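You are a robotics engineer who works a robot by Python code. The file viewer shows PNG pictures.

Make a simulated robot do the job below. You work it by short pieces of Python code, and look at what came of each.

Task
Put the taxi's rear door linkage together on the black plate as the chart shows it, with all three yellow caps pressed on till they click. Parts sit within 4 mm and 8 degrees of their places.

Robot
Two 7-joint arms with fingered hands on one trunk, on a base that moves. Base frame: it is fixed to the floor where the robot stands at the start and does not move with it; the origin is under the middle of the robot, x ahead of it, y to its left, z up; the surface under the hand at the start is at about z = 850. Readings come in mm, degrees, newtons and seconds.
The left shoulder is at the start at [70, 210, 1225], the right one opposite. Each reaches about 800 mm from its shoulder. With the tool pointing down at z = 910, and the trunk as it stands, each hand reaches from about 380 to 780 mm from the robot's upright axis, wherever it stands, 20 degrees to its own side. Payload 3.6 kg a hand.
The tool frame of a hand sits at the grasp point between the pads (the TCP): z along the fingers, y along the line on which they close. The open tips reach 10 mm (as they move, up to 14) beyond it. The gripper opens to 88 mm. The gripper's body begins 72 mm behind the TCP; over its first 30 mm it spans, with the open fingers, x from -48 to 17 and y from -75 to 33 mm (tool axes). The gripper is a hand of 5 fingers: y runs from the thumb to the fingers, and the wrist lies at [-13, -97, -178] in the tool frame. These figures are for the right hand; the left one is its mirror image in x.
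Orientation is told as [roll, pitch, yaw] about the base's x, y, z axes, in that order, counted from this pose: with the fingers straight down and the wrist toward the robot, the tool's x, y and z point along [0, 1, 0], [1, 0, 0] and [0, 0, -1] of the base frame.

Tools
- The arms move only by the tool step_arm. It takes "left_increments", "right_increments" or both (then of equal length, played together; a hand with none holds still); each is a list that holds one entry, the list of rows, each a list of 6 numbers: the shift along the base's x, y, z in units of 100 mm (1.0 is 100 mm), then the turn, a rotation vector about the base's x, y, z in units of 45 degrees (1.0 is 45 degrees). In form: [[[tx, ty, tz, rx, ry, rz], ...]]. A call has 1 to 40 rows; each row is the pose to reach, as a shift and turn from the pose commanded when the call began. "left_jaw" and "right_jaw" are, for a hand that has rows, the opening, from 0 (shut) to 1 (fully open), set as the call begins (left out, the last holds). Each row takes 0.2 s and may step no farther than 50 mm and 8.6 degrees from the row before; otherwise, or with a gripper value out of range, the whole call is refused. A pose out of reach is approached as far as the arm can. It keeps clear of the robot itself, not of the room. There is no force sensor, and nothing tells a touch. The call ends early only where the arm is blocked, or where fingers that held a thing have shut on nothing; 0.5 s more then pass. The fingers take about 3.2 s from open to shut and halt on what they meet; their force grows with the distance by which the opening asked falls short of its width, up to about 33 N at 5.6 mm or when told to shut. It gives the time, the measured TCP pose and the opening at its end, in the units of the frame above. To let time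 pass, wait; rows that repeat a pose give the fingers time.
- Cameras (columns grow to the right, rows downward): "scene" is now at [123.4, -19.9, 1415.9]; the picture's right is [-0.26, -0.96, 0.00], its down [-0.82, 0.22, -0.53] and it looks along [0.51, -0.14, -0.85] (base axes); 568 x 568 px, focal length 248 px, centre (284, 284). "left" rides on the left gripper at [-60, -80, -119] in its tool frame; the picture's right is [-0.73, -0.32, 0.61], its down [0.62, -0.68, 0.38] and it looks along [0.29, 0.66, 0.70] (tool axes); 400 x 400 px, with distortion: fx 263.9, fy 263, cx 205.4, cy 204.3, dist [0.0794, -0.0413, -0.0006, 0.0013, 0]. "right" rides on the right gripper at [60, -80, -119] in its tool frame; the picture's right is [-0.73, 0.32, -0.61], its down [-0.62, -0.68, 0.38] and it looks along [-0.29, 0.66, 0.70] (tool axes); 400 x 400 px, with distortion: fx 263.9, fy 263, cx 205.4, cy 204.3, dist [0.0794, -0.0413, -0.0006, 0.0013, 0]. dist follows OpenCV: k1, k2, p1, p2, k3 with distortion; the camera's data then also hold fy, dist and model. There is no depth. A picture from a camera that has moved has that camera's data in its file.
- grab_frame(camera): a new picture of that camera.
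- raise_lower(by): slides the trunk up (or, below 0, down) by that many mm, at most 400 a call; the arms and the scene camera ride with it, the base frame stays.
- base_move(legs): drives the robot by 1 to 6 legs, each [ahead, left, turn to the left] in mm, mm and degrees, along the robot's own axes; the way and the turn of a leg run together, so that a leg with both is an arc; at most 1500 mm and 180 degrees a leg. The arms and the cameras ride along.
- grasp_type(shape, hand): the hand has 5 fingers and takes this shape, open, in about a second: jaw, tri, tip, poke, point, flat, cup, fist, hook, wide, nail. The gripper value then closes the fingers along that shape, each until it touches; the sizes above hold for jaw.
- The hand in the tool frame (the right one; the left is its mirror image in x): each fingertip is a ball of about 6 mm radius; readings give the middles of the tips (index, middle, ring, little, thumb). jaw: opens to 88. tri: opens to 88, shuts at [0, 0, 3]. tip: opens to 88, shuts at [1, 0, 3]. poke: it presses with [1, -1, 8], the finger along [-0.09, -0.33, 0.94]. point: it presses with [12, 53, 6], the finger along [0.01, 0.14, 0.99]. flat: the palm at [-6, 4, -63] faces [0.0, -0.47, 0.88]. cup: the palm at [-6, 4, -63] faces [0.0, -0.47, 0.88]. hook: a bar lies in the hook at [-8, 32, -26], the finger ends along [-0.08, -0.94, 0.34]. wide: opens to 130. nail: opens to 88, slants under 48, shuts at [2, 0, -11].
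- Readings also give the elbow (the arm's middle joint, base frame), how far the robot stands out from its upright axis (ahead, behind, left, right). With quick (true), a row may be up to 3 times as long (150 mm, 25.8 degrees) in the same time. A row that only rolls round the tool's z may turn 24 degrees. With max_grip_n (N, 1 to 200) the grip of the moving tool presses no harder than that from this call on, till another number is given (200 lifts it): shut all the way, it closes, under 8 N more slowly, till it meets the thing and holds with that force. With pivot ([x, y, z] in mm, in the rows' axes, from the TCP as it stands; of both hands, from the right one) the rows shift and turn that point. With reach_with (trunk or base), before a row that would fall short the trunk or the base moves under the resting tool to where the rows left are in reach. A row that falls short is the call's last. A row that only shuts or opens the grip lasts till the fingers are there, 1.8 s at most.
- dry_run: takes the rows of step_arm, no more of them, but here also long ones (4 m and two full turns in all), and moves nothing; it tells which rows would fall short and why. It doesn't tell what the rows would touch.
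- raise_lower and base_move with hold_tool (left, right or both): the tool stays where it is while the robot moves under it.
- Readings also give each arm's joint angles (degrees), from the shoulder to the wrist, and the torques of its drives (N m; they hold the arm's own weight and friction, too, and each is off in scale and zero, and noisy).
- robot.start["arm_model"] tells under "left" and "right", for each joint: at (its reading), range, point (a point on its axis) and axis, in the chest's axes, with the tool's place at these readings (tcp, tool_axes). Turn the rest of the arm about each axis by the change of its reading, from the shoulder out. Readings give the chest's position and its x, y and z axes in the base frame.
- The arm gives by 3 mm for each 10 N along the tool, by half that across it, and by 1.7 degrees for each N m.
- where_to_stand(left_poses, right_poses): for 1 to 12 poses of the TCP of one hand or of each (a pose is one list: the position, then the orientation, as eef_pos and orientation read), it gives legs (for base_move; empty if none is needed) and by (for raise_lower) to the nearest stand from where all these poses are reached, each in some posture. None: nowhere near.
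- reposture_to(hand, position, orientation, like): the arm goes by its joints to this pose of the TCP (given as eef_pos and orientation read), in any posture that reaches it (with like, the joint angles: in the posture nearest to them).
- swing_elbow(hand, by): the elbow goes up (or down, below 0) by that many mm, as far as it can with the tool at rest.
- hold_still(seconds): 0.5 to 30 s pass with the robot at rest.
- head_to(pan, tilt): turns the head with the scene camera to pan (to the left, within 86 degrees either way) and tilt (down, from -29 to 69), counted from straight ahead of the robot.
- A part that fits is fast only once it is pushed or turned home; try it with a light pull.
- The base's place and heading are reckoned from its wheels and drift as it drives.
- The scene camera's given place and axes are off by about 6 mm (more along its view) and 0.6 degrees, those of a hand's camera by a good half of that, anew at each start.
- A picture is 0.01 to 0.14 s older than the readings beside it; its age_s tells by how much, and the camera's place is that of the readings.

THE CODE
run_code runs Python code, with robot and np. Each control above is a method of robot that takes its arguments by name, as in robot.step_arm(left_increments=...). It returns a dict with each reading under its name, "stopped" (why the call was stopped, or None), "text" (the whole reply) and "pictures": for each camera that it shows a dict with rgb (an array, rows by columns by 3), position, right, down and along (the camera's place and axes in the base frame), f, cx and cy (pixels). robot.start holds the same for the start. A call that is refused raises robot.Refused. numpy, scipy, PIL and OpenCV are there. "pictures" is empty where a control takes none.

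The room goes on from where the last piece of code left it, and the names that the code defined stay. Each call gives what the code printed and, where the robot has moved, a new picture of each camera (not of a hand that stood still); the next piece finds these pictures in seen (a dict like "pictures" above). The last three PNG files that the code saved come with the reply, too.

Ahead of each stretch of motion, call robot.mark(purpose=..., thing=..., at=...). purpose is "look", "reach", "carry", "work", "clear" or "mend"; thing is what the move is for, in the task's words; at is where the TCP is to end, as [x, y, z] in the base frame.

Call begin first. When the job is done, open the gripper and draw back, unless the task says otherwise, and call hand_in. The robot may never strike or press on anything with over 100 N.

Request:
begin()

```text
The code runs in /workdir/runs/start0.
time_s: 0.0
left_eef_pos: [539.7, 78.1, 1109.7]
left_orientation: [-0.1, 0.1, 0.0]
left_gripper_width: 87.7
left_shape: jaw
left_fingertips: [[-5.3, 48.9, 2.0], [8.7, 49.8, 2.6], [22.5, 49.8, 0.5], [36.1, 48.2, -16.0], [-0.5, -50.0, 0.9]]
left_joint angles: [102.1, 35.1, -92.9, 109.4, 64.7, -81.0, 76.8]
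left_joint torques: [8.54, -1.04, 8.91, -0.61, -0.55, 0.15, -0.02]
left_elbow: [333.4, 361.6, 1279.0]
right_eef_pos: [473.3, -246.9, 1117.9]
right_orientation: [0.1, 0.1, 0.0]
right_gripper_width: 87.8
right_shape: jaw
right_fingertips: [[4.8, 49.4, 2.2], [-9.5, 50.6, 3.1], [-23.4, 49.9, 0.3], [-35.4, 48.9, -16.4], [-0.1, -50.0, 0.9]]
right_joint angles: [93.8, 70.0, -79.0, 128.1, -111.5, 80.9, -121.4]
right_joint torques: [7.6, 0.42, 6.01, -0.34, -0.27, -0.28, -0.04]
right_elbow: [200.7, -489.6, 1239.8]
trunk travel left (down, up): [-760.0, 180.0]
robot x, y, heading: [0.3, -1.1, 0.1]
stands out: [604.0, 267.0, 423.0, 557.0]
chest position: [4.7, -1.5, 1224.5]
chest axes: [[1.0, 0.0, -0.0027], [0.0, 1.0, 0.0007], [0.0027, -0.0007, 1.0]]
head pan, tilt: [-15.2, 57.9]
at 0 s; pictures: scene, right, left
```

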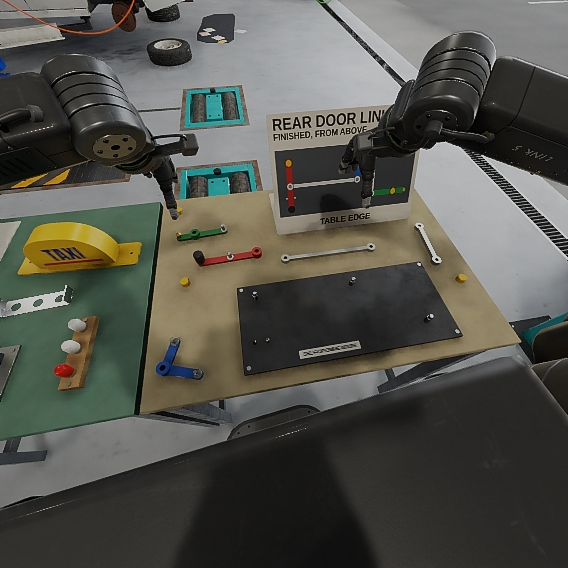

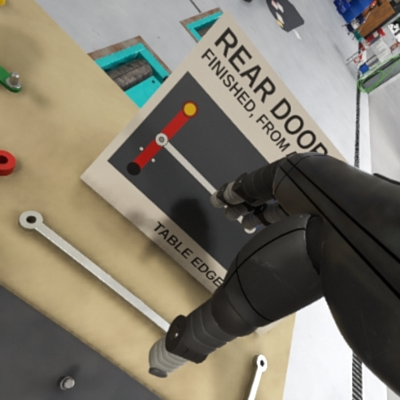

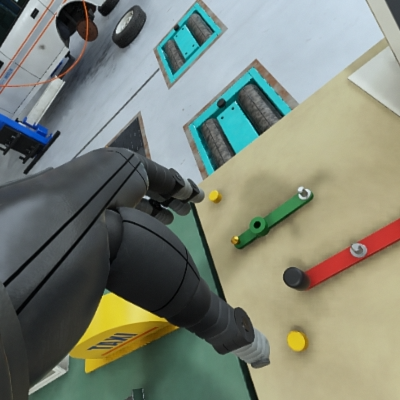

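```python
from PIL import Image
import cv2, json
print(robot.start.keys())
P=robot.start['pictures']
for k,v in P.items():
    print(k,{a:(b if a!='rgb' else b.shape) for a,b in v.items()})
def crop(pic,x0,y0,x1,y1,s,name):
    im=Image.fromarray(pic['rgb'] if isinstance(pic,dict) else pic).crop((x0,y0,x1,y1)).resize((int((x1-x0)*s),int((y1-y0)*s)),Image.BICUBIC); im.save(name)
crop(P['scene'],250,100,440,240,6,'a.png')
crop(P['scene'],140,190,320,400,5,'b.png')
crop(P['scene'],300,200,500,390,5,'c.png')
print(robot.start['arm_model'])
```

```text
dict_keys(['stopped', 'text', 'time_s', 'left_eef_pos', 'left_orientation', 'left_gripper_width', 'left_shape', 'left_fingertips', 'left_joint angles', 'left_joint torques', 'left_elbow', 'right_eef_pos', 'right_orientation', 'right_gripper_width', 'right_shape', 'right_fingertips', 'right_joint angles', 'right_joint torques', 'right_elbow', 'trunk travel left (down, up)', 'robot x, y, heading', 'stands out', 'chest position', 'chest axes', 'head pan, tilt', 'pictures', 'arm_model'])
scene {'position': array([ 123.4,  -19.9, 1415.9]), 'right': array([-2.626e-01, -9.649e-01,  1.000e-04]), 'down': array([-0.8191,  0.2229, -0.5286]), 'along': array([ 0.51  , -0.1389, -0.8489]), 'f': 248.1, 'cx': 284.0, 'cy': 284.0, 'age_s': 0.016, 'rgb': (568, 568, 3)}
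right {'position': array([ 392.6, -187.8, 1237. ]), 'right': array([ 0.3251, -0.7258,  0.6062]), 'down': array([-0.6813, -0.6243, -0.3822]), 'along': array([ 0.6558, -0.2888, -0.6975]), 'f': 263.9, 'cx': 205.4, 'cy': 204.3, 'fy': 263.0, 'dist': array([ 0.0794, -0.0413, -0.0006,  0.0013,  0.    ]), 'model': 'radial', 'age_s': 0.025, 'rgb': (400, 400, 3)}
left {'position': array([ 459.8,   17.2, 1225.1]), 'right': array([-0.3227, -0.7262, -0.6072]), 'down': array([-0.6816,  0.6233, -0.3832]), 'along': array([ 0.6568,  0.2901, -0.696 ]), 'f': 263.9, 'cx': 205.4, 'cy': 204.3, 'fy': 263.0, 'dist': array([ 0.0794, -0.0413, -0.0006,  0.0013,  0.    ]), 'model': 'radial', 'age_s': 0.025, 'rgb': (400, 400, 3)}
{'left': {'at': [102.11, 35.14, -92.87, 109.39, 64.75, -80.99, 76.83], 'range': [[-66.0, 170.0], [-23.0, 147.0], [-147.0, 147.0], [2.0, 144.0], [-164.0, 164.0], [-81.0, 81.0], [-172.0, 172.0]], 'point': [[66.6, 143.2, 0.2], [66.6, 211.1, 0.2], [140.2, 264.1, 16.1], [328.4, 363.9, 55.5], [381.5, 282.2, 62.1], [435.8, 91.8, 64.5], [469.1, 91.8, 20.7]], 'axis': [[0.0, -1.0, 0.0007], [-0.2125, 0.0007, 0.9772], [-0.7991, -0.5757, -0.1734], [0.184, 0.0403, -0.9821], [-0.2745, 0.9615, -0.012], [-0.7751, -0.2286, -0.589], [-0.605, 0.0, 0.7962]], 'slides': [False, False, False, False, False, False, False], 'tcp': [533.5, 79.2, -112.9], 'tool_axes': [[-0.0006, 1.0, -0.0005], [1.0, 0.0006, 0.004], [0.004, -0.0005, -1.0]]}, 'right': {'at': [93.79, 70.04, -79.0, 128.07, -111.47, 80.9, -121.38], 'range': [[-66.0, 170.0], [-23.0, 147.0], [-147.0, 147.0], [2.0, 144.0], [-164.0, 164.0], [-81.0, 81.0], [-172.0, 172.0]], 'point': [[66.6, -141.5, 0.4], [66.6, -209.5, 0.5], [98.0, -296.0, 2.7], [197.5, -488.0, 15.3], [268.6, -425.0, 37.6], [368.5, -257.9, 74.2], [401.8, -257.9, 30.4]], 'axis':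 [[0.0, -1.0, 0.0007], [0.0688, -0.0007, -0.9976], [0.3406, -0.9399, 0.0241], [-0.2466, -0.0645, 0.967], [0.5043, 0.8435, 0.1849], [-0.6799, 0.5199, -0.5172], [0.6054, -0.0001, -0.7959]], 'slides': [False, False, False, False, False, False, False], 'tcp': [466.1, -245.4, -103.2], 'tool_axes': [[-0.0008, 1.0, -0.0007], [1.0, 0.0008, 0.0045], [0.0045, -0.0007, -1.0]]}}
at 0 s; pictures: a.png, b.png, c.png
```

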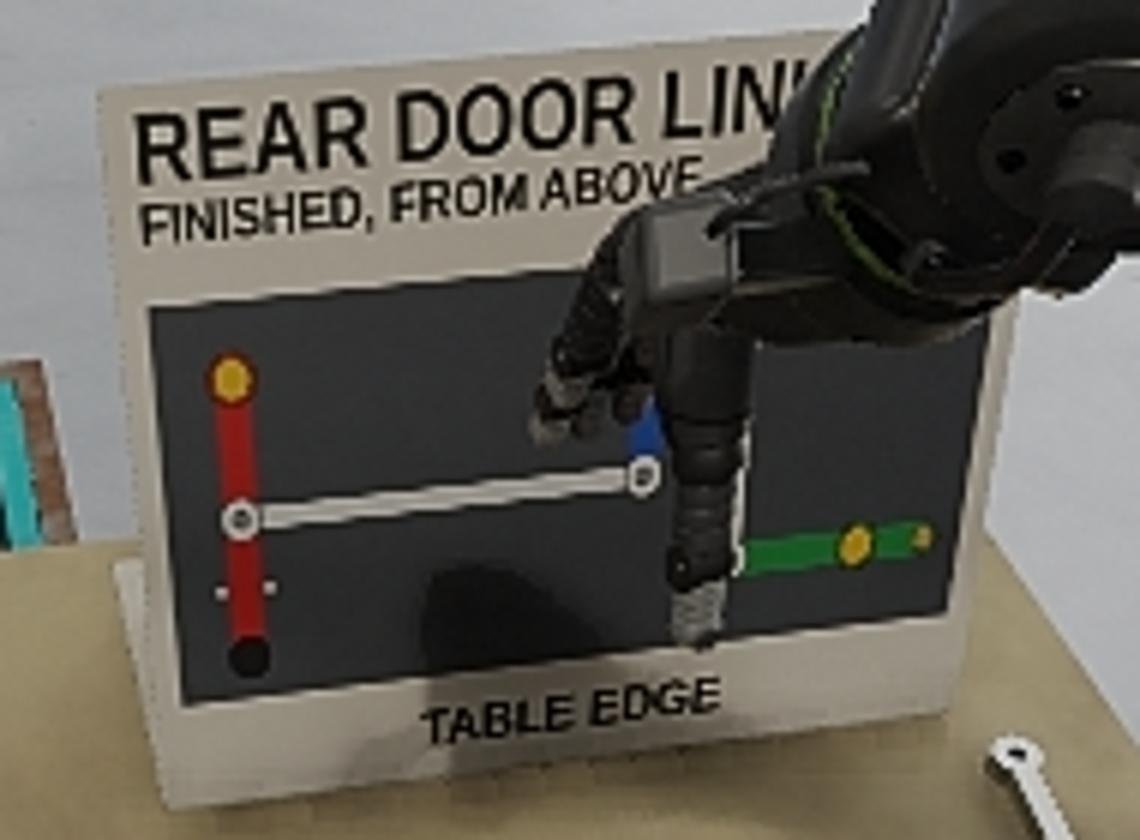

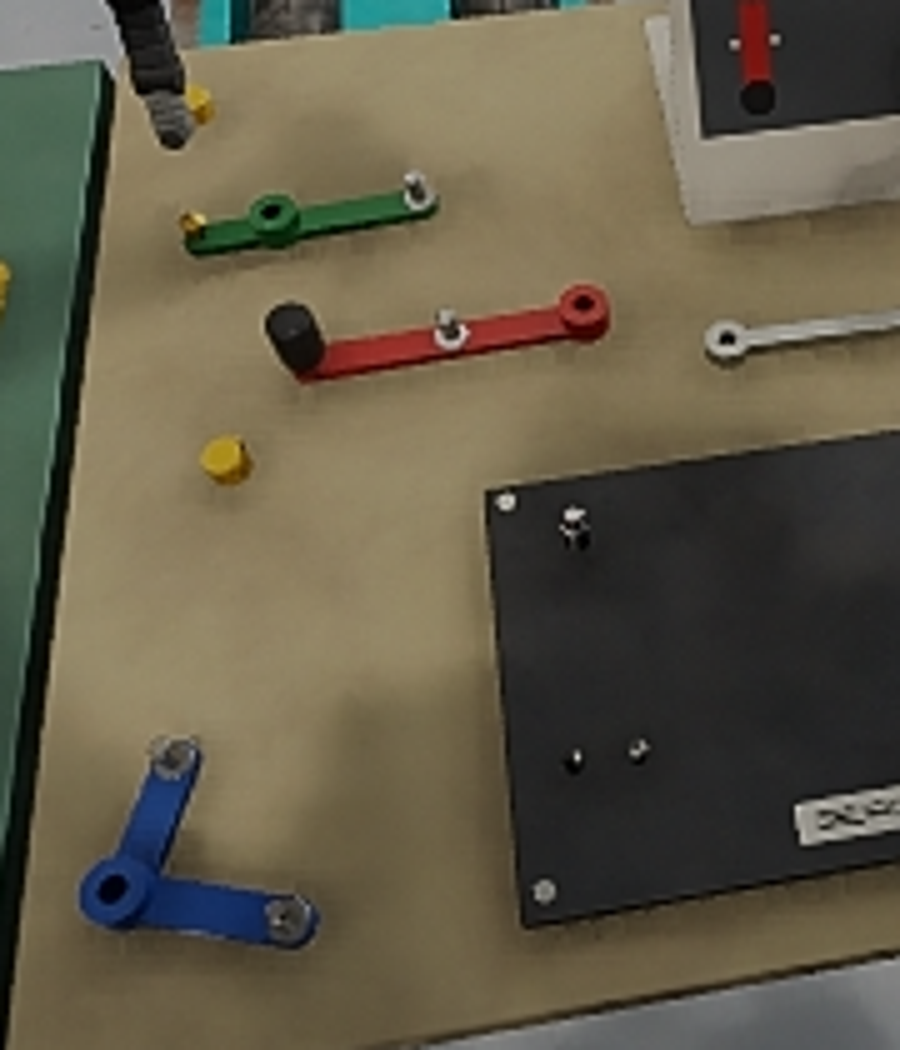

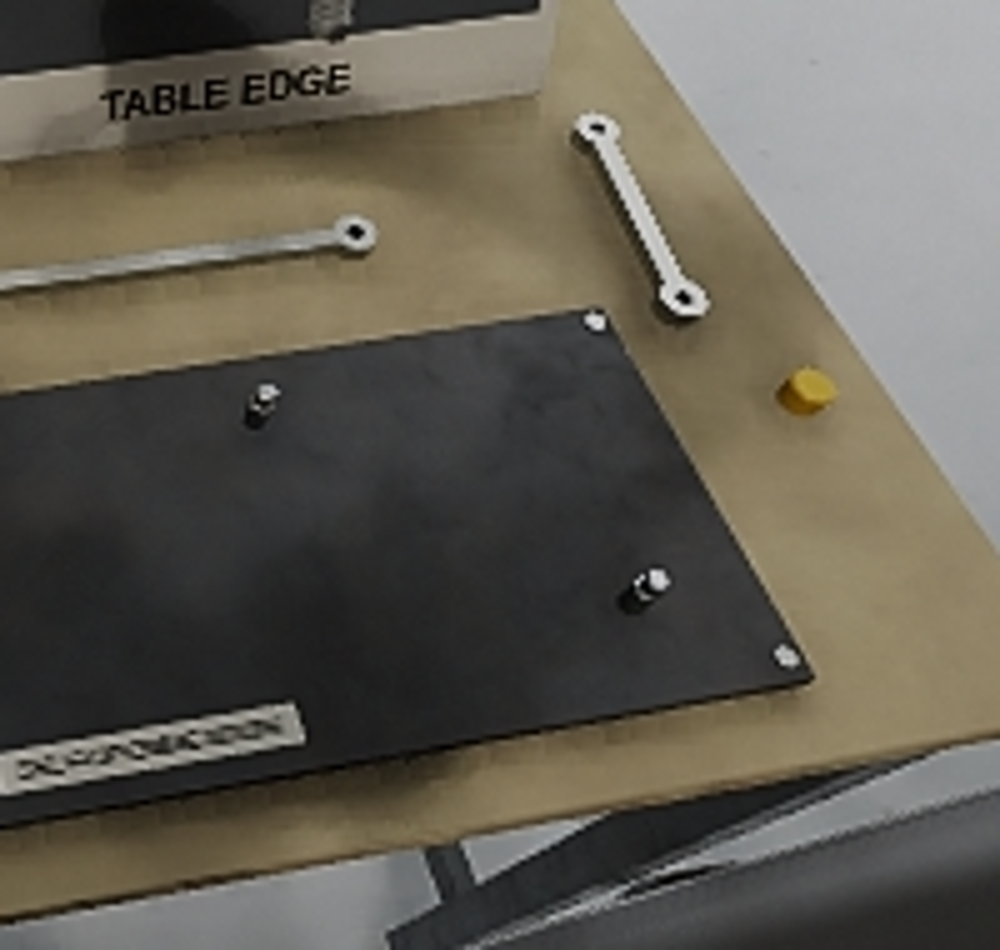

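```python
from scipy.spatial.transform import Rotation as Rot
np.set_printoptions(precision=1,suppress=True,linewidth=150)
def camR(p):
    R=np.array([p['right'],p['down'],p['along']],float).T
    u,s,vt=np.linalg.svd(R); return u@vt
def Kof(p): return np.array([[p['f'],0,p['cx']],[0,p.get('fy',p['f']),p['cy']],[0,0,1]],float)
def ray(p,uv):
    d=np.array(p.get('dist',np.zeros(5)),float)
    xy=cv2.undistortPoints(np.array([[uv]],float),Kof(p),d)[0,0]
    v=camR(p)@np.array([xy[0],xy[1],1]); return np.array(p['position'],float),v/np.linalg.norm(v)
def onz(p,uv,z):
    o,v=ray(p,uv); return o+v*(z-o[2])/v[2]
def proj(p,X):
    X=np.atleast_2d(np.array(X,float)); Xc=(X-np.array(p['position']))@camR(p)
    d=np.array(p.get('dist',np.zeros(5)),float)
    uv,_=cv2.projectPoints(Xc,np.zeros(3),np.zeros(3),Kof(p),d); return uv[:,0,:]
def tri(obs):
    A=np.zeros((3,3));b=np.zeros(3)
    for p,uv in obs:
        o,v=ray(p,uv);M=np.eye(3)-np.outer(v,v);A+=M;b+=M@o
    X=np.linalg.solve(A,b)
    return X,[np.linalg.norm(np.cross(X-ray(p,uv)[0],ray(p,uv)[1])) for p,uv in obs]
def ortho(p,xr,yr,z,s,name=None,grid=50):
    # top view: up=+x, right=-y
    xs=np.arange(xr[1],xr[0],-1/s); ys=np.arange(yr[1],yr[0],-1/s)
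    Y,X=np.meshgrid(ys,xs)
    uv=proj(p,np.c_[X.ravel(),Y.ravel(),np.full(X.size,z)]).reshape(X.shape+(2,)).astype(np.float32)
    im=cv2.remap(p['rgb'],uv[...,0],uv[...,1],cv2.INTER_CUBIC)
    if grid:
        ov=im.copy()
        for x in np.arange(np.ceil(xr[0]/grid)*grid,xr[1],grid):
            r=int(round((xr[1]-x)*s)); cv2.line(ov,(0,r),(im.shape[1],r),(0,255,255),1); cv2.putText(im,str(int(x)),(2,r-2),0,0.4,(255,0,255),1);cv2.putText(ov,str(int(x)),(2,r-2),0,0.4,(255,0,255),1)
        for y in np.arange(np.ceil(yr[0]/grid)*grid,yr[1],grid):
            c=int(round((yr[1]-y)*s)); cv2.line(ov,(c,0),(c,im.shape[0]),(0,255,255),1); cv2.putText(im,str(int(y)),(c+2,12),0,0.4,(255,0,255),1);cv2.putText(ov,str(int(y)),(c+2,12),0,0.4,(255,0,255),1)
        im=cv2.addWeighted(im,0.7,ov,0.3,0)
    if name: Image.fromarray(im).save(name)
    return im
S0=P['scene'];L0=P['left'];R0=P['right']
ortho(S0,(200,800),(-600,260),850,1.4,'a.png')
crop(L0,190,160,400,370,5,'b.png')
crop(R0,0,0,400,400,3,'c.png')
```

```text
at 0 s; pictures: a.png, b.png, c.png
```

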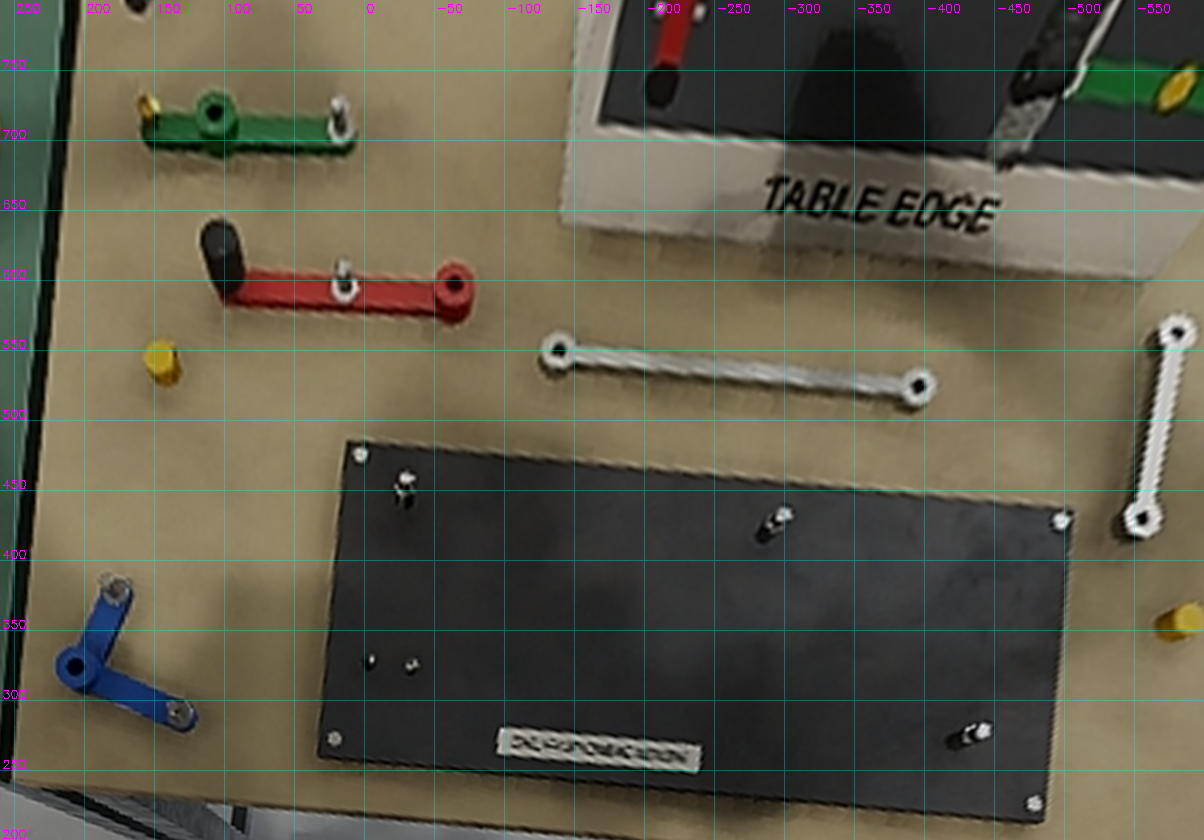

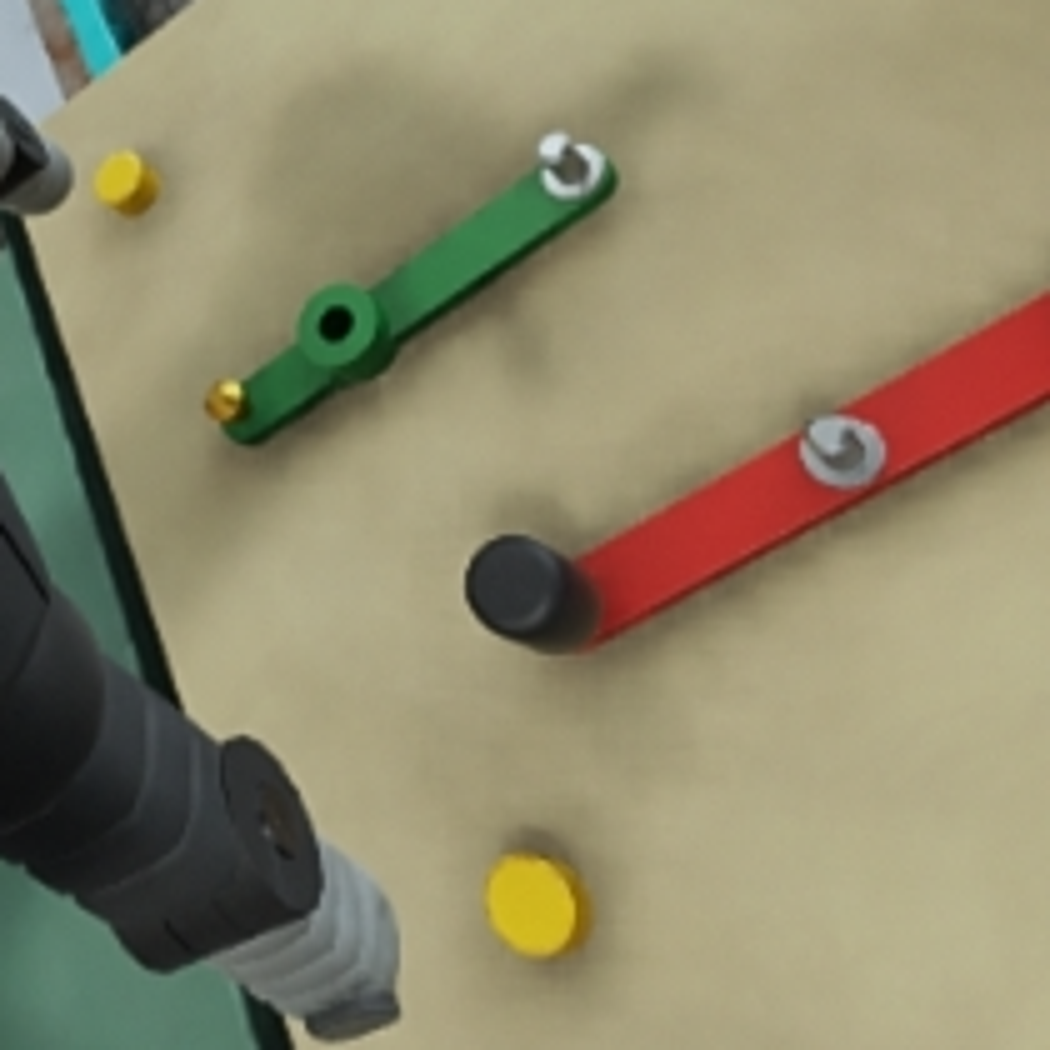

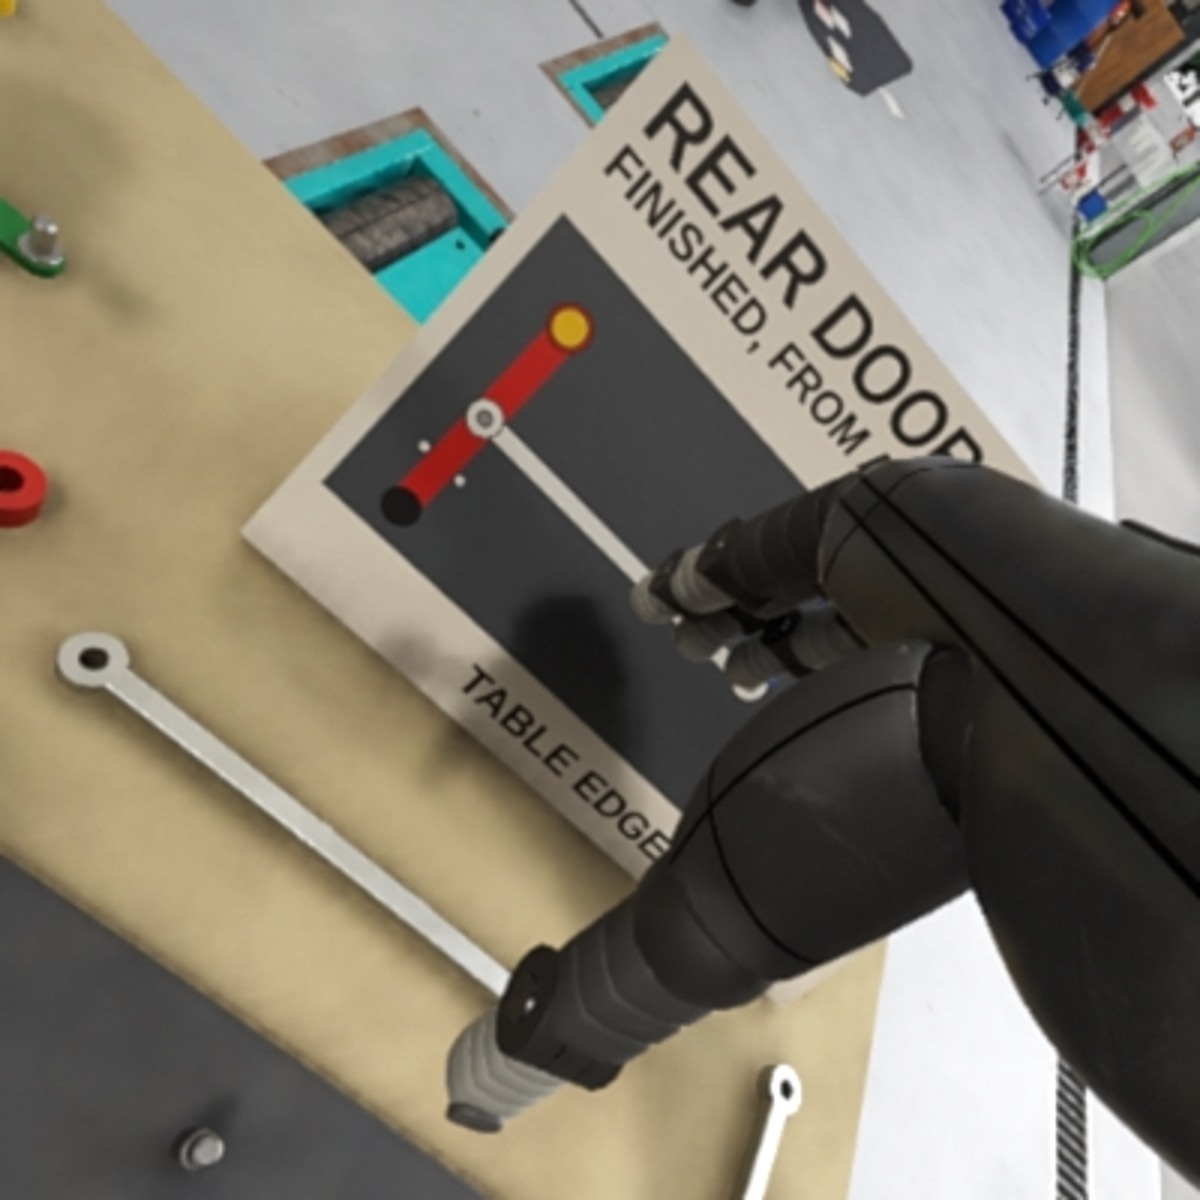

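```python
def sc(c,x0,y0,s): return (x0+c[0]/s-0.5,y0+c[1]/s-0.5)
sb=lambda *c: sc(c,140,190,5); scc=lambda *c: sc(c,300,200,5); lb=lambda *c: sc(c,190,160,5); rb=lambda *c: sc(c,0,0,3)
T={'green hub':[(S0,sb(271,211)),(L0,lb(336,322))],
'green pin top':[(S0,sb(413,178)),(L0,lb(553,146)),(R0,rb(45,224))],
'green ball':[(S0,sb(191,221)),(L0,lb(225,400))],
'red knob':[(S0,sb(290,321)),(L0,lb(512,586))],
'red pin top':[(S0,sb(447,317)),(L0,lb(826,434))],
'cap1':[(S0,sb(224,455)),(L0,lb(531,905))],
'cap2':[(S0,sb(196,98)),(L0,lb(119,178))],
'red hub':[(S0,sb(583,303)),(R0,rb(8,479))],
'long L':[(S0,sb(727,339)),(R0,rb(93,657))],
'short far':[(S0,scc(597,128)),(R0,rb(785,1088))],
'blue post':[(S0,scc(267,391)),(R0,rb(205,1148))]}
for k,o in T.items(): print(k,*tri(o))
AM=robot.start['arm_model']
def fk(h,q,full=False):
    m=AM[h]; R=np.eye(3); t=np.zeros(3); pts=[];axs=[]
    for i in range(7):
        p=np.array(m['point'][i]); a=np.array(m['axis'][i]); a=a/np.linalg.norm(a)
        pts.append(R@p+t); axs.append(R@a)
        Ri=cv2.Rodrigues(a*np.radians(q[i]-m['at'][i]))[0]
        t=R@(p-Ri@p)+t; R=R@Ri
    tcp=R@np.array(m['tcp'])+t; A=R@np.array(m['tool_axes']).T
    return (tcp,A,np.array(pts),np.array(axs)) if full else (tcp,A)
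RB=np.array([[0,1,0],[1,0,0],[0,0,-1]],float).T
def Rori(o): return Rot.from_euler('xyz',o,degrees=True).as_matrix()@RB
def oriR(R): return Rot.from_matrix(R@RB.T).as_euler('xyz',degrees=True)
def ik(h,pos,ori,q0,chest=(4.7,-1.5,1224.5),head=0,it=80,marg=2):
    lo,hi=np.array(AM[h]['range']).T; lo=lo+marg;hi=hi-marg
    Rc=Rot.from_euler('z',head,degrees=True).as_matrix()
    p=Rc.T@(np.array(pos,float)-np.array(chest)); Rt=Rc.T@Rori(ori); q=np.clip(np.array(q0,float),lo,hi)
    for _ in range(it):
        t,A,pts,axs=fk(h,q,True)
        e=np.r_[(p-t)/200,cv2.Rodrigues(Rt@A.T)[0].ravel()]
        if np.linalg.norm(e)<1e-3: break
        J=np.r_[np.cross(axs,t-pts).T/200,axs.T]
        free=np.ones(7,bool)
        for k in range(3):
            Jf=J*free; dq=np.degrees(Jf.T@np.linalg.solve(Jf@Jf.T+1e-3*np.eye(6),e))
            bad=((q<=lo+1e-6)&(dq<0))|((q>=hi-1e-6)&(dq>0))
            if not bad.any(): break
            free&=~bad
        m=np.abs(dq).max()
        if m>15: dq*=15/m
        q=np.clip(q+dq,lo,hi)
    return q,np.linalg.norm(e),(pts@Rc.T+np.array(chest))
for h in ('left','right'):
    t,A,pts,axs=fk(h,AM[h]['at'],True); print(np.linalg.norm(pts[3]-pts[1]),np.linalg.norm(pts[5]-pts[3]))
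import inspect
print([m for m in dir(robot) if not m.startswith('_')])
```

```text
green hub [673.9  95.7 893.9] [np.float64(1.4005886278882105), np.float64(1.4005886278882946)]
green pin top [688.1  14.8 877.4] [np.float64(6.018914982955895), np.float64(0.8811739993988258), np.float64(5.821956054328771)]
green ball [675.4 138.6 895.4] [np.float64(2.3639540095114455), np.float64(2.363954009511467)]
red knob [576.2  89.2 909.5] [np.float64(0.7972143477791974), np.float64(0.7972143477791992)]
red pin top [574.   12.5 890.2] [np.float64(0.5171723988662009), np.float64(0.5171723988662298)]
cap1 [525.4 135.6 875.6] [np.float64(2.1432066880559013), np.float64(2.143206688056068)]
cap2 [765.5 130.  906.1] [np.float64(0.5007318294191442), np.float64(0.500731829419302)]
red hub [572.3 -64.9 874.5] [np.float64(4.889193101091905), np.float64(4.889193101091991)]
long L [ 529.7 -136.4  872.8] [np.float64(3.7475258346103746), np.float64(3.747525834610448)]
short far [ 536.5 -546.2  883.2] [np.float64(0.9348568482170349), np.float64(0.9348568482170236)]
blue post [ 405.1 -275.2  901.2] [np.float64(1.1985967907111426), np.float64(1.1985967907110389)]
308.1317413055655 292.6673367494227
308.0845663125629 292.67083899835325
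['Refused', 'start']
at 0 s; pictures: none, as the robot has not moved
```

```python
import time
def elbow_solutions(h,pos,ori,chest=(4.7,-1.5,1224.5),head=0,n=72):
    # geometric feasibility: wrist bend for each elbow swivel
    Rc=Rot.from_euler('z',head,degrees=True).as_matrix()
    m=AM[h]; A0=np.array(m['tool_axes']).T
    w_t=A0.T@(np.array(m['point'][5])-np.array(m['tcp'])); a_t=A0.T@np.array(m['axis'][6]); a_t*=np.sign(a_t[2])
    R=Rori(ori); W=np.array(pos)+R@w_t; a=R@a_t
    S=np.array(chest)+Rc@np.array(m['point'][1])
    d=np.linalg.norm(W-S); l1,l2=308.1,292.7
    if d>598: return None
    u=(W-S)/d; x=(d*d+l1*l1-l2*l2)/(2*d); r=np.sqrt(max(l1*l1-x*x,0))
    e1=np.array([0,0,1.])-u*u[2]; e1/=np.linalg.norm(e1); e2=np.cross(e1,u)*(1 if h=='left' else -1)
    out=[]
    for ph in np.linspace(0,180,19):
        E=S+u*x+r*(np.cos(np.radians(ph))*e1+np.sin(np.radians(ph))*e2)
        f=(W-E)/l2; out.append((ph,np.degrees(np.arccos(f@a))))
    return np.array(out),d
def sweep(h,pos,chest,head=0):
    q,e,_=ik(h,pos,[0,0,0],AM[h]['at'],chest,head,200)
    if e>5e-3: return 'no0 %.3f'%e
    res=[]
    for sg in (-1,1):
        qq=q.copy(); last=0
        for y in range(10,200,10):
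            q2,e,_=ik(h,pos,[0,0,sg*y],qq,chest,head,60)
            if e>5e-3: break
            qq=q2; last=sg*y
        res.append((last,np.round(qq).astype(int).tolist()))
    return res
t0=time.time()
for dz in (0,100,170):
    ch=(4.7,-1.5,1224.5+dz); print('dz',dz)
    for n,p in dict(green0=(690,60,872),red0=(578,-10,872),blue0=(300,165,872),red1=(380,-25,885),blue1=(380,-275,885),green1=(268,-375,885)).items():
        for h in ('left','right'):
            print(' ',n,h,sweep(h,p,ch))
print(time.time()-t0)
```

```text
dz 0
  green0 left [(-50, [71, 6, -82, 26, 102, -45, -43]), (40, [74, -10, -100, 20, 52, -65, 86])]
  green0 right no0 0.110
  red0 left [(-110, [73, 1, -91, 29, 122, -72, -93]), (70, [88, -21, -143, 41, 101, -79, 132])]
  red0 right [(-70, [89, -17, -140, 47, -83, 79, -46]), (50, [77, 23, -104, 78, -106, 33, -167])]
  blue0 left no0 0.142
  blue0 right no0 0.098
  red1 left [(-190, [99, -9, -138, 76, -29, 71, 41]), (50, [103, -16, -132, 104, 84, -79, 168])]
  red1 right [(-190, [100, 6, -136, 87, -32, 62, 55]), (80, [107, 22, -145, 119, -162, 9, -107])]
  blue1 left no0 0.193
  blue1 right [(-30, [93, 65, -134, 137, -157, 79, -58]), (40, [70, 86, -105, 126, -122, 27, -167])]
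  green1 left no0 0.561
  green1 right [(0, [81, 117, -128, 140, -162, 32, -121]), (100, [-46, 134, -28, 113, -162, -40, -167])]
dz 100
  green0 left no0 0.050
  green0 right no0 0.354
  red0 left [(-90, [62, -4, -91, 17, 123, -56, -89]), (50, [61, -12, -100, 35, 39, -78, 115])]
  red0 right [(-60, [62, -15, -104, 28, -134, 79, -60]), (40, [70, 16, -112, 65, -123, 23, -145])]
  blue0 left [(-190, [78, 30, -129, 100, 106, -67, -129]), (60, [-30, -15, -15, 121, -54, -79, 67])]
  blue0 right no0 0.069
  red1 left [(-190, [81, -10, -137, 60, -40, 72, 40]), (50, [85, -17, -139, 90, 72, -79, 168])]
  red1 right [(-190, [80, 6, -130, 73, -46, 63, 55]), (10, [82, 12, -138, 114, -162, 69, -52])]
  blue1 left no0 0.367
  blue1 right no0 0.031
  green1 left no0 0.579
  green1 right no0 0.182
dz 170
  green0 left no0 0.371
  green0 right no0 0.366
  red0 left [(-60, [55, 0, -95, 25, 115, -28, -58]), (30, [53, -16, -105, 21, 34, -55, 101])]
  red0 right [(-30, [51, -8, -94, 32, -158, 59, -79]), (40, [64, 5, -124, 45, -104, 11, -156])]
  blue0 left [(-190, [71, 23, -134, 86, -72, 61, 44]), (80, [-23, -21, -8, 102, -60, -79, 90])]
  blue0 right [(0, [52, -21, -130, 72, -154, 79, -53]), (40, [67, -21, -144, 83, -162, 52, -63])]
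  red1 left [(-190, [67, -17, -144, 38, -38, 74, 31]), (60, [70, -18, -141, 71, 71, -79, 167])]
  red1 right [(-190, [68, 2, -128, 56, -50, 66, 49]), (0, [72, 5, -142, 100, -161, 69, -41])]
  blue1 left no0 0.398
  blue1 right no0 0.051
  green1 left no0 0.951
  green1 right [(-10, [-45, 28, 11, 112, -162, 34, -161]), (60, [63, 77, -135, 95, -162, -18, -155])]
1.1430976390838623
at 0 s; pictures: none, as the robot has not moved
```

```python
def rv(a,deg): return cv2.Rodrigues(np.asarray(a,float)*np.radians(deg))[0]
Z={}
for h in ('left','right'):
    t,A,pts,axs=fk(h,np.zeros(7),True); u,s,vt=np.linalg.svd(A); Z[h]=(t,u@vt,pts,axs)
    print(h,t,'\n',pts,'\n',np.round(axs,2).tolist())
def pk1(w,p,q):
    p=p-w*(w@p);q=q-w*(w@q); return np.degrees(np.arctan2(w@np.cross(p,q),p@q))
def sph(R,w1,w2,w3):
    p=w3;q=R@w3;c=w1@w2
    al=(c*(w2@p)-w1@q)/(c*c-1); be=(c*(w1@q)-w2@p)/(c*c-1); n=np.cross(w1,w2)
    g2=(1-al*al-be*be-2*al*be*c)/(n@n)
    if g2<0: g2=0
    out=[]
    for sg in (1,-1):
        z=al*w1+be*w2+sg*np.sqrt(g2)*n
        b=pk1(w2,p,z);a=pk1(w1,z,q); R3=(rv(w1,a)@rv(w2,b)).T@R
        out.append((a,b,pk1(w3,w2,R3@w2)))
    return out
Q4={}
for h in Z:
    t,A,pts,axs=Z[h]; qs=np.arange(12,150,1.0)
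    Q4[h]=(qs,np.array([np.linalg.norm(rv(axs[3],q)@(pts[5]-pts[3])+pts[3]-pts[1]) for q in qs]))
def allik(h,pos,ori,base=(0,0,0),dz=0,step=10):
    t,A,pts,axs=Z[h]; lo,hi=np.array(AM[h]['range']).T
    Rc=rv([0,0,1],base[2]); ch=np.array([base[0],base[1],dz])+Rc@np.array([4.7,-1.5,1224.5])
    p=Rc.T@(np.array(pos,float)-ch); Rt=Rc.T@Rori(ori)@A.T
    W=p+Rt@(pts[5]-t); d=np.linalg.norm(W-pts[1]); qs,ds=Q4[h]
    if d>ds[0] or d<ds[-1]: return []
    q4=np.interp(-d,-ds,qs); R4=rv(axs[3],q4); v=R4@(pts[5]-pts[3])+pts[3]-pts[1]; v/=np.linalg.norm(v)
    e=pts[3]-pts[1]; e=e-v*(v@e); e/=np.linalg.norm(e); F0=np.array([v,e,np.cross(v,e)]).T
    u=(W-pts[1])/d; e1=np.array([0,0,1.])-u*u[2]; e1/=np.linalg.norm(e1); e2=np.cross(e1,u)*(1 if h=='left' else -1)
    out=[]
    for ph in range(-90,270,step):
        ee=np.cos(np.radians(ph))*e1+np.sin(np.radians(ph))*e2; Rs=np.array([u,ee,np.cross(u,ee)]).T@F0.T
        for s in sph(Rs,*axs[:3]):
            if (np.array(s)<lo[:3]).any() or (np.array(s)>hi[:3]).any(): continue
            for w in sph((Rs@R4).T@Rt,*axs[4:]):
                q=np.r_[s,q4,w]; m=np.minimum(q-lo,hi-q).min()
                if m>0: out.append((m,ph,q))
    return out
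def best(h,pos,ori,base=(0,0,0),dz=0):
    o=allik(h,pos,ori,base,dz); r=[]
    for sg in (-1,1):
        oo=[x for x in o if np.sign(x[2][5])==sg]
        r.append(max(oo,key=lambda x:x[0]) if oo else None)
    return r
def show(h,pos,yaw,dzs=(0,),bxs=(-200,-100,0),bys=(-400,-300,-200,-100,0,100,200,300),hd=0):
    print(h,pos,yaw,' by',bys)
    for dz in dzs:
        for bx in bxs:
            print('  dz',dz,'bx',bx,['/'.join('%d'%x[0] if x else '-' for x in best(h,pos,[0,0,yaw] if np.isscalar(yaw) else yaw,(bx,by,hd),dz)) for by in bys])
t0=time.time()
show('left',(578,-12,872),-2); show('left',(390,-25,900),84.5)
show('right',(345,185,872),65); show('right',(413,-315,900),-5.5)
show('right',(690,60,872),-2); show('right',(272,-385,900),174.5)
show('left',(690,125,872),-2); show('left',(266,-445,900),174.5)
print(time.time()-t0)
```

```text
left [  39.3  197.9 -798.3] 
 [[  66.6  143.2    0.2]
 [  66.6  211.1    0.1]
 [  66.8  211.   -91.9]
 [  96.6  210.9 -306.5]
 [  67.7  210.8 -399.8]
 [  68.3  210.7 -597.8]
 [  68.5  210.6 -652.8]] 
 [[0.0, -1.0, 0.0], [1.0, 0.0, 0.0], [-0.0, 0.0, 1.0], [-0.0, -1.0, 0.0], [-0.0, 0.0, 1.0], [-0.0, -1.0, 0.0], [-0.0, 0.0, 1.0]]
right [  39.  -197.5 -797.8] 
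 [[  66.6 -141.5    0.4]
 [  66.7 -209.5    0.4]
 [  66.9 -209.5  -91.6]
 [  96.5 -209.7 -306.2]
 [  67.6 -209.7 -399.4]
 [  68.2 -209.9 -597.5]
 [  68.3 -209.9 -652.5]] 
 [[0.0, -1.0, 0.0], [-1.0, -0.0, -0.0], [0.0, -0.0, -1.0], [-0.0, -1.0, 0.0], [0.0, -0.0, -1.0], [-0.0, -1.0, 0.0], [0.0, -0.0, -1.0]]
left (578, -12, 872) -2  by (-400, -300, -200, -100, 0, 100, 200, 300)
  dz 0 bx -200 ['-/-', '-/-', '-/-', '-/-', '-/-', '-/-', '-/-', '-/-']
  dz 0 bx -100 ['43/22', '45/28', '40/40', '35/35', '23/23', '-/-', '-/-', '-/-']
  dz 0 bx 0 ['46/29', '39/30', '30/24', '28/25', '25/25', '17/17', '-/-', '-/-']
left (390, -25, 900) 84.5  by (-400, -300, -200, -100, 0, 100, 200, 300)
  dz 0 bx -200 ['8/8', '3/3', '4/4', '-/-', '-/-', '-/-', '-/-', '-/-']
  dz 0 bx -100 ['1/1', '1/1', '3/3', '2/2', '-/-', '-/-', '-/-', '-/-']
  dz 0 bx 0 ['7/7', '-/-', '-/1', '-/6', '-/1', '-/-', '-/-', '-/-']
right (345, 185, 872) 65  by (-400, -300, -200, -100, 0, 100, 200, 300)
  dz 0 bx -200 ['-/-', '-/-', '-/-', '-/-', '15/9', '34/12', '42/14', '43/24']
  dz 0 bx -100 ['-/-', '-/-', '-/-', '3/3', '24/22', '40/27', '36/24', '32/11']
  dz 0 bx 0 ['-/-', '-/-', '-/-', '7/7', '25/23', '27/19', '16/16', '12/12']
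right (413, -315, 900) -5.5  by (-400, -300, -200, -100, 0, 100, 200, 300)
  dz 0 bx -200 ['17/17', '22/22', '27/27', '30/30', '36/36', '43/29', '46/28', '-/-']
  dz 0 bx -100 ['15/15', '17/17', '16/16', '24/19', '30/23', '40/36', '46/21', '47/22']
  dz 0 bx 0 ['11/11', '11/11', '8/8', '9/7', '13/13', '24/24', '41/37', '44/39']
right (690, 60, 872) -2  by (-400, -300, -200, -100, 0, 100, 200, 300)
  dz 0 bx -200 ['-/-', '-/-', '-/-', '-/-', '-/-', '-/-', '-/-', '-/-']
  dz 0 bx -100 ['-/-', '-/-', '-/-', '-/-', '-/-', '-/-', '-/-', '-/-']
  dz 0 bx 0 ['-/-', '-/-', '-/-', '-/-', '-/-', '28/28', '36/36', '41/38']
right (272, -385, 900) 174.5  by (-400, -300, -200, -100, 0, 100, 200, 300)
  dz 0 bx -200 ['-/-', '2/2', '1/1', '-/-', '-/-', '-/-', '-/-', '-/-']
  dz 0 bx -100 ['14/14', '11/11', '6/6', '1/1', '11/11', '9/9', '1/1', '-/-']
  dz 0 bx 0 ['21/21', '17/17', '10/10', '7/7', '13/16', '20/20', '15/18', '3/4']
left (690, 125, 872) -2  by (-400, -300, -200, -100, 0, 100, 200, 300)
  dz 0 bx -200 ['-/-', '-/-', '-/-', '-/-', '-/-', '-/-', '-/-', '-/-']
  dz 0 bx -100 ['-/-', '-/-', '-/-', '-/-', '-/-', '-/-', '-/-', '-/-']
  dz 0 bx 0 ['-/-', '21/21', '47/16', '43/35', '38/38', '27/27', '-/-', '-/-']
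left (266, -445, 900) 174.5  by (-400, -300, -200, -100, 0, 100, 200, 300)
  dz 0 bx -200 ['-/-', '-/-', '-/-', '-/-', '-/-', '-/-', '-/-', '-/-']
  dz 0 bx -100 ['10/10', '-/-', '-/-', '-/-', '-/-', '-/-', '-/-', '-/-']
  dz 0 bx 0 ['20/20', '6/6', '-/-', '-/-', '-/-', '-/-', '-/-', '-/-']
1.2716166973114014
at 0 s; pictures: none, as the robot has not moved
```

```python
ST=dict(robot.start)
CMD={h:(np.array(ST[h+'_eef_pos'],float),Rori(ST[h+'_orientation'])) for h in ('left','right')}
def rows_of(h,poses):
    p0,R0_=CMD[h]
    return [[list(np.r_[(np.array(p)-p0)/100,Rot.from_matrix(R@R0_.T).as_rotvec(degrees=True)/45]) for p,R in poses]]
def W(p,o): return (np.array(p,float),Rori([0,0,o] if np.isscalar(o) else o))
def dry(h,wps,base=(0,0,0)):
    r=robot.dry_run(**{h+'_increments':rows_of(h,[W(np.array(p)-np.array(base),o) for p,o in wps])}); return r['text']
print(dry('right',[((380,50,1000),35),((340,183,930),65),((340,183,872),65),((340,183,960),65),((400,-50,960),30),((405,-308,950),-5.5),((405,-308,880),-5.5),((405,-308,960),-5.5),((578,-12,940),-2),((578,-12,872),-2),((578,-12,940),-2),((385,-25,940),84.5),((385,-25,880),84.5)]))
for b in [(0,130,0),(0,0,0),(70,130,0)]:
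    print(b,dry('right',[((620+b[0],-70+b[1],940),-2),((620+b[0],-70+b[1],872),-2),((620+b[0],-70+b[1],960),-2),((480+b[0],-200+b[1],960),-70),((350,-330,960),-130),((272,-378,950),-185.5),((272,-378,880),-185.5)],b))
print(dry('left',[((793,140,930),0),((793,140,872),0)],(70,130,0)))
crop(S0,100,340,568,480,2.5,'a.png')
for z in (0,100,200,300): print(z,onz(S0,(290,406),z),onz(S0,(232,430),z),onz(S0,(322,410),z),onz(S0,(226,418),z),onz(S0,(390,385),z))
```

```text
every row is in reach
right fingertips at the last pose, as now bent (base frame): [[382.0, 25.0, 879.0], [396.0, 25.0, 878.0], [410.0, 23.0, 881.0], [423.0, 20.0, 897.0], [378.0, -74.0, 880.0]]
(0, 130, 0) right hand would fall short: row 5, 6, 7 (row 5: joint 3, 6 at its end (1 is at the shoulder); short by 197.0 mm and 40.0 degrees; another posture of the arm reaches the last pose; with reach_with the robot looks for a place from which the rows are in reach)
right fingertips at the last pose, as now bent (base frame): [[221.0, -508.0, 879.0], [221.0, -493.0, 878.0], [222.0, -480.0, 881.0], [225.0, -467.0, 897.0], [320.0, -512.0, 880.0]]
(0, 0, 0) right hand would fall short: row 5, 6, 7 (row 5: joint 3, 6 at its end (1 is at the shoulder); short by 89.0 mm and 29.0 degrees; another posture of the arm reaches the last pose; with reach_with the robot looks for a place from which the rows are in reach)
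right fingertips at the last pose, as now bent (base frame): [[221.0, -378.0, 879.0], [221.0, -363.0, 878.0], [222.0, -350.0, 881.0], [225.0, -337.0, 897.0], [320.0, -382.0, 880.0]]
(70, 130, 0) right hand would fall short: row 5, 6, 7 (row 5: joint 3, 6 at its end (1 is at the shoulder); short by 235.0 mm and 43.0 degrees; another posture of the arm reaches the last pose; with reach_with the robot looks for a place from which the rows are in reach)
right fingertips at the last pose, as now bent (base frame): [[151.0, -508.0, 879.0], [151.0, -493.0, 878.0], [152.0, -480.0, 881.0], [155.0, -467.0, 897.0], [250.0, -512.0, 880.0]]
left hand would fall short: row 2 (row 2: the arm is stretched; short by 36.0 mm and 0.0 degrees; the last pose is in reach with the trunk moved by -50.0 mm; with reach_with the robot looks for a place from which the rows are in reach)
left fingertips at the last pose, as now bent (base frame): [[771.0, 5.0, 870.0], [772.0, 19.0, 869.0], [772.0, 33.0, 872.0], [770.0, 46.0, 888.0], [672.0, 10.0, 870.0]]
0 [252.2 -87.1   0. ] [224.8 217.5   0. ] [ 191.6 -239.8    0. ] [284.4 238.5   0. ] [ 209.  -632.6    0. ]
100 [243.1 -82.4 100. ] [217.6 200.8 100. ] [ 186.8 -224.2  100. ] [273.  220.3 100. ] [ 203.  -589.3  100. ]
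200 [234.  -77.6 200. ] [210.4 184.  200. ] [ 181.9 -208.7  200. ] [261.7 202.  200. ] [ 196.9 -546.   200. ]
300 [224.9 -72.9 300. ] [203.3 167.2 300. ] [ 177.1 -193.2  300. ] [250.3 183.8 300. ] [ 190.9 -502.8  300. ]
at 0 s; pictures: scene, a.png
```

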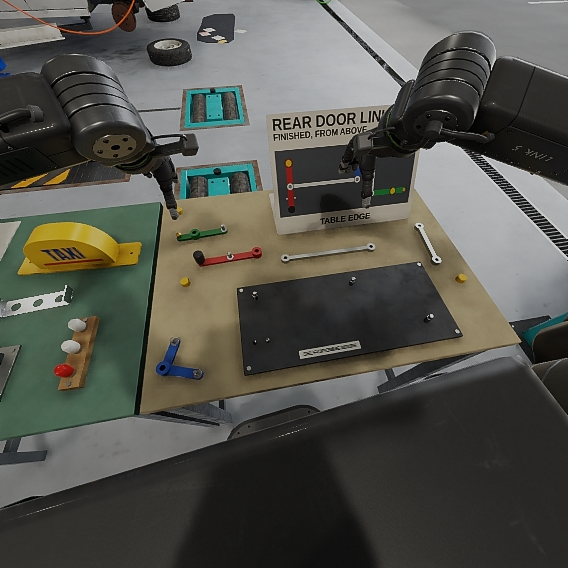

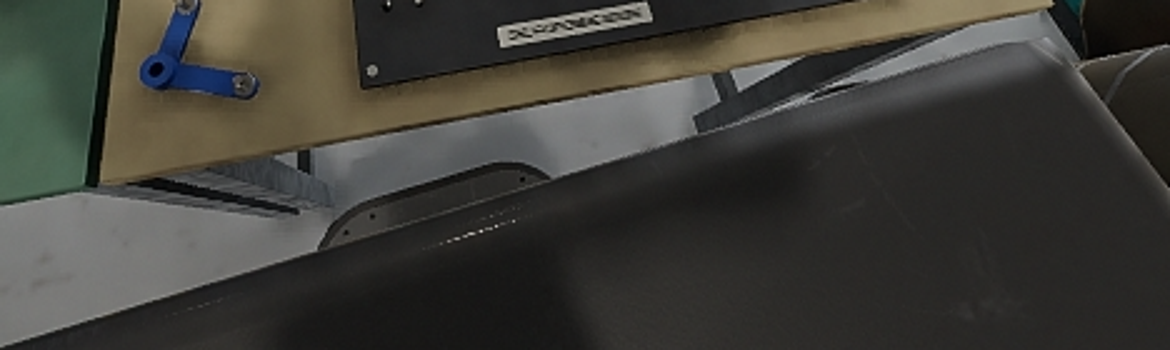

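```python
def lst(h,pos,yaw,base=(0,0,0),dz=0):
    print(h,pos,yaw,base,dz)
    for m,ph,q in allik(h,pos,[0,0,yaw] if np.isscalar(yaw) else yaw,base,dz,15): print('    ',int(m),ph,np.round(q).astype(int))
lst('right',(690,60,872),-2,(65,-30,0))
lst('right',(272,-378,880),174.5,(65,-30,0))
lst('right',(272,-378,880),174.5,(0,0,0))
b=(65,-30,0)
print(dry('right',[((690,60,940),-2),((690,60,872),-2),((690,60,960),-2),((520,-100,960),60),((380,-280,960),120),((272,-378,950),174.5),((272,-378,880),174.5)],b))
```

```text
right (690, 60, 872) -2 (65, -30, 0) 0
     6 45 [  89  -16 -138   48   79  -43   87]
     6 45 [  89  -16 -138   48 -101   43  -93]
     10 60 [  84  -12 -125   48   67  -49   85]
     10 60 [  84  -12 -125   48 -113   49  -95]
     13 75 [  79   -9 -113   48   56  -55   81]
     13 75 [  79   -9 -113   48 -124   55  -99]
     15 90 [  73   -8 -100   48   45  -60   76]
     15 90 [  73   -8 -100   48 -135   60 -104]
     15 105 [ 67  -7 -87  48  34 -63  70]
     15 105 [  67   -7  -87   48 -146   63 -110]
     14 120 [ 61  -8 -74  48  23 -66  64]
     6 120 [  61   -8  -74   48 -157   66 -116]
     12 135 [ 56 -11 -61  48  12 -68  58]
     8 150 [ 51 -14 -48  48   0 -69  51]
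     4 165 [ 47 -19 -36  48 -11 -68  44]
right (272, -378, 880) 174.5 (65, -30, 0) 0
     3 -60 [  97  -20  135  128 -114  -52  103]
     3 -60 [ 97 -20 135 128  66  52 -77]
     2 -45 [ 106  -10  144  128 -127  -40  113]
     2 -45 [106 -10 144 128  53  40 -67]
     5 15 [ -54  141  -10  128  129  -39 -155]
     5 15 [-54 141 -10 128 -51  39  25]
     14 30 [ -51  128   -5  128  115  -51 -144]
     14 30 [-51 128  -5 128 -65  50  36]
     15 45 [ -51  115    2  128  106  -63 -139]
     15 45 [-51 115   2 128 -74  63  41]
     4 60 [ -56  102   15  128   99  -77 -136]
     4 60 [-56 102  15 128 -81  77  44]
right (272, -378, 880) 174.5 (0, 0, 0) 0
     6 -60 [  96  -16  130  113 -124  -59  114]
     6 -60 [ 96 -16 130 113  56  59 -66]
     6 -45 [ 105   -8  141  113 -138  -50  124]
     6 -45 [105  -8 141 113  42  50 -56]
     4 15 [ -56  143   -7  113  140  -49 -168]
     4 15 [-56 143  -7 113 -40  49  12]
     11 30 [ -55  131    1  113  126  -58 -157]
     11 30 [-55 131   1 113 -54  58  23]
     8 45 [ -57  119   12  113  115  -69 -150]
     8 45 [-57 119  12 113 -65  69  30]
right hand would fall short: row 1, 2, 3, 4, 5, 6, 7 (row 1: the arm would meet the other arm; short by 68.0 mm and 0.0 degrees; another posture of the arm reaches the last pose; with reach_with the robot looks for a place from which the rows are in reach)
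right fingertips at the last pose, as now bent (base frame): [[156.0, -348.0, 879.0], [156.0, -333.0, 878.0], [157.0, -320.0, 881.0], [160.0, -307.0, 897.0], [255.0, -352.0, 880.0]]
at 0 s; pictures: scene
```

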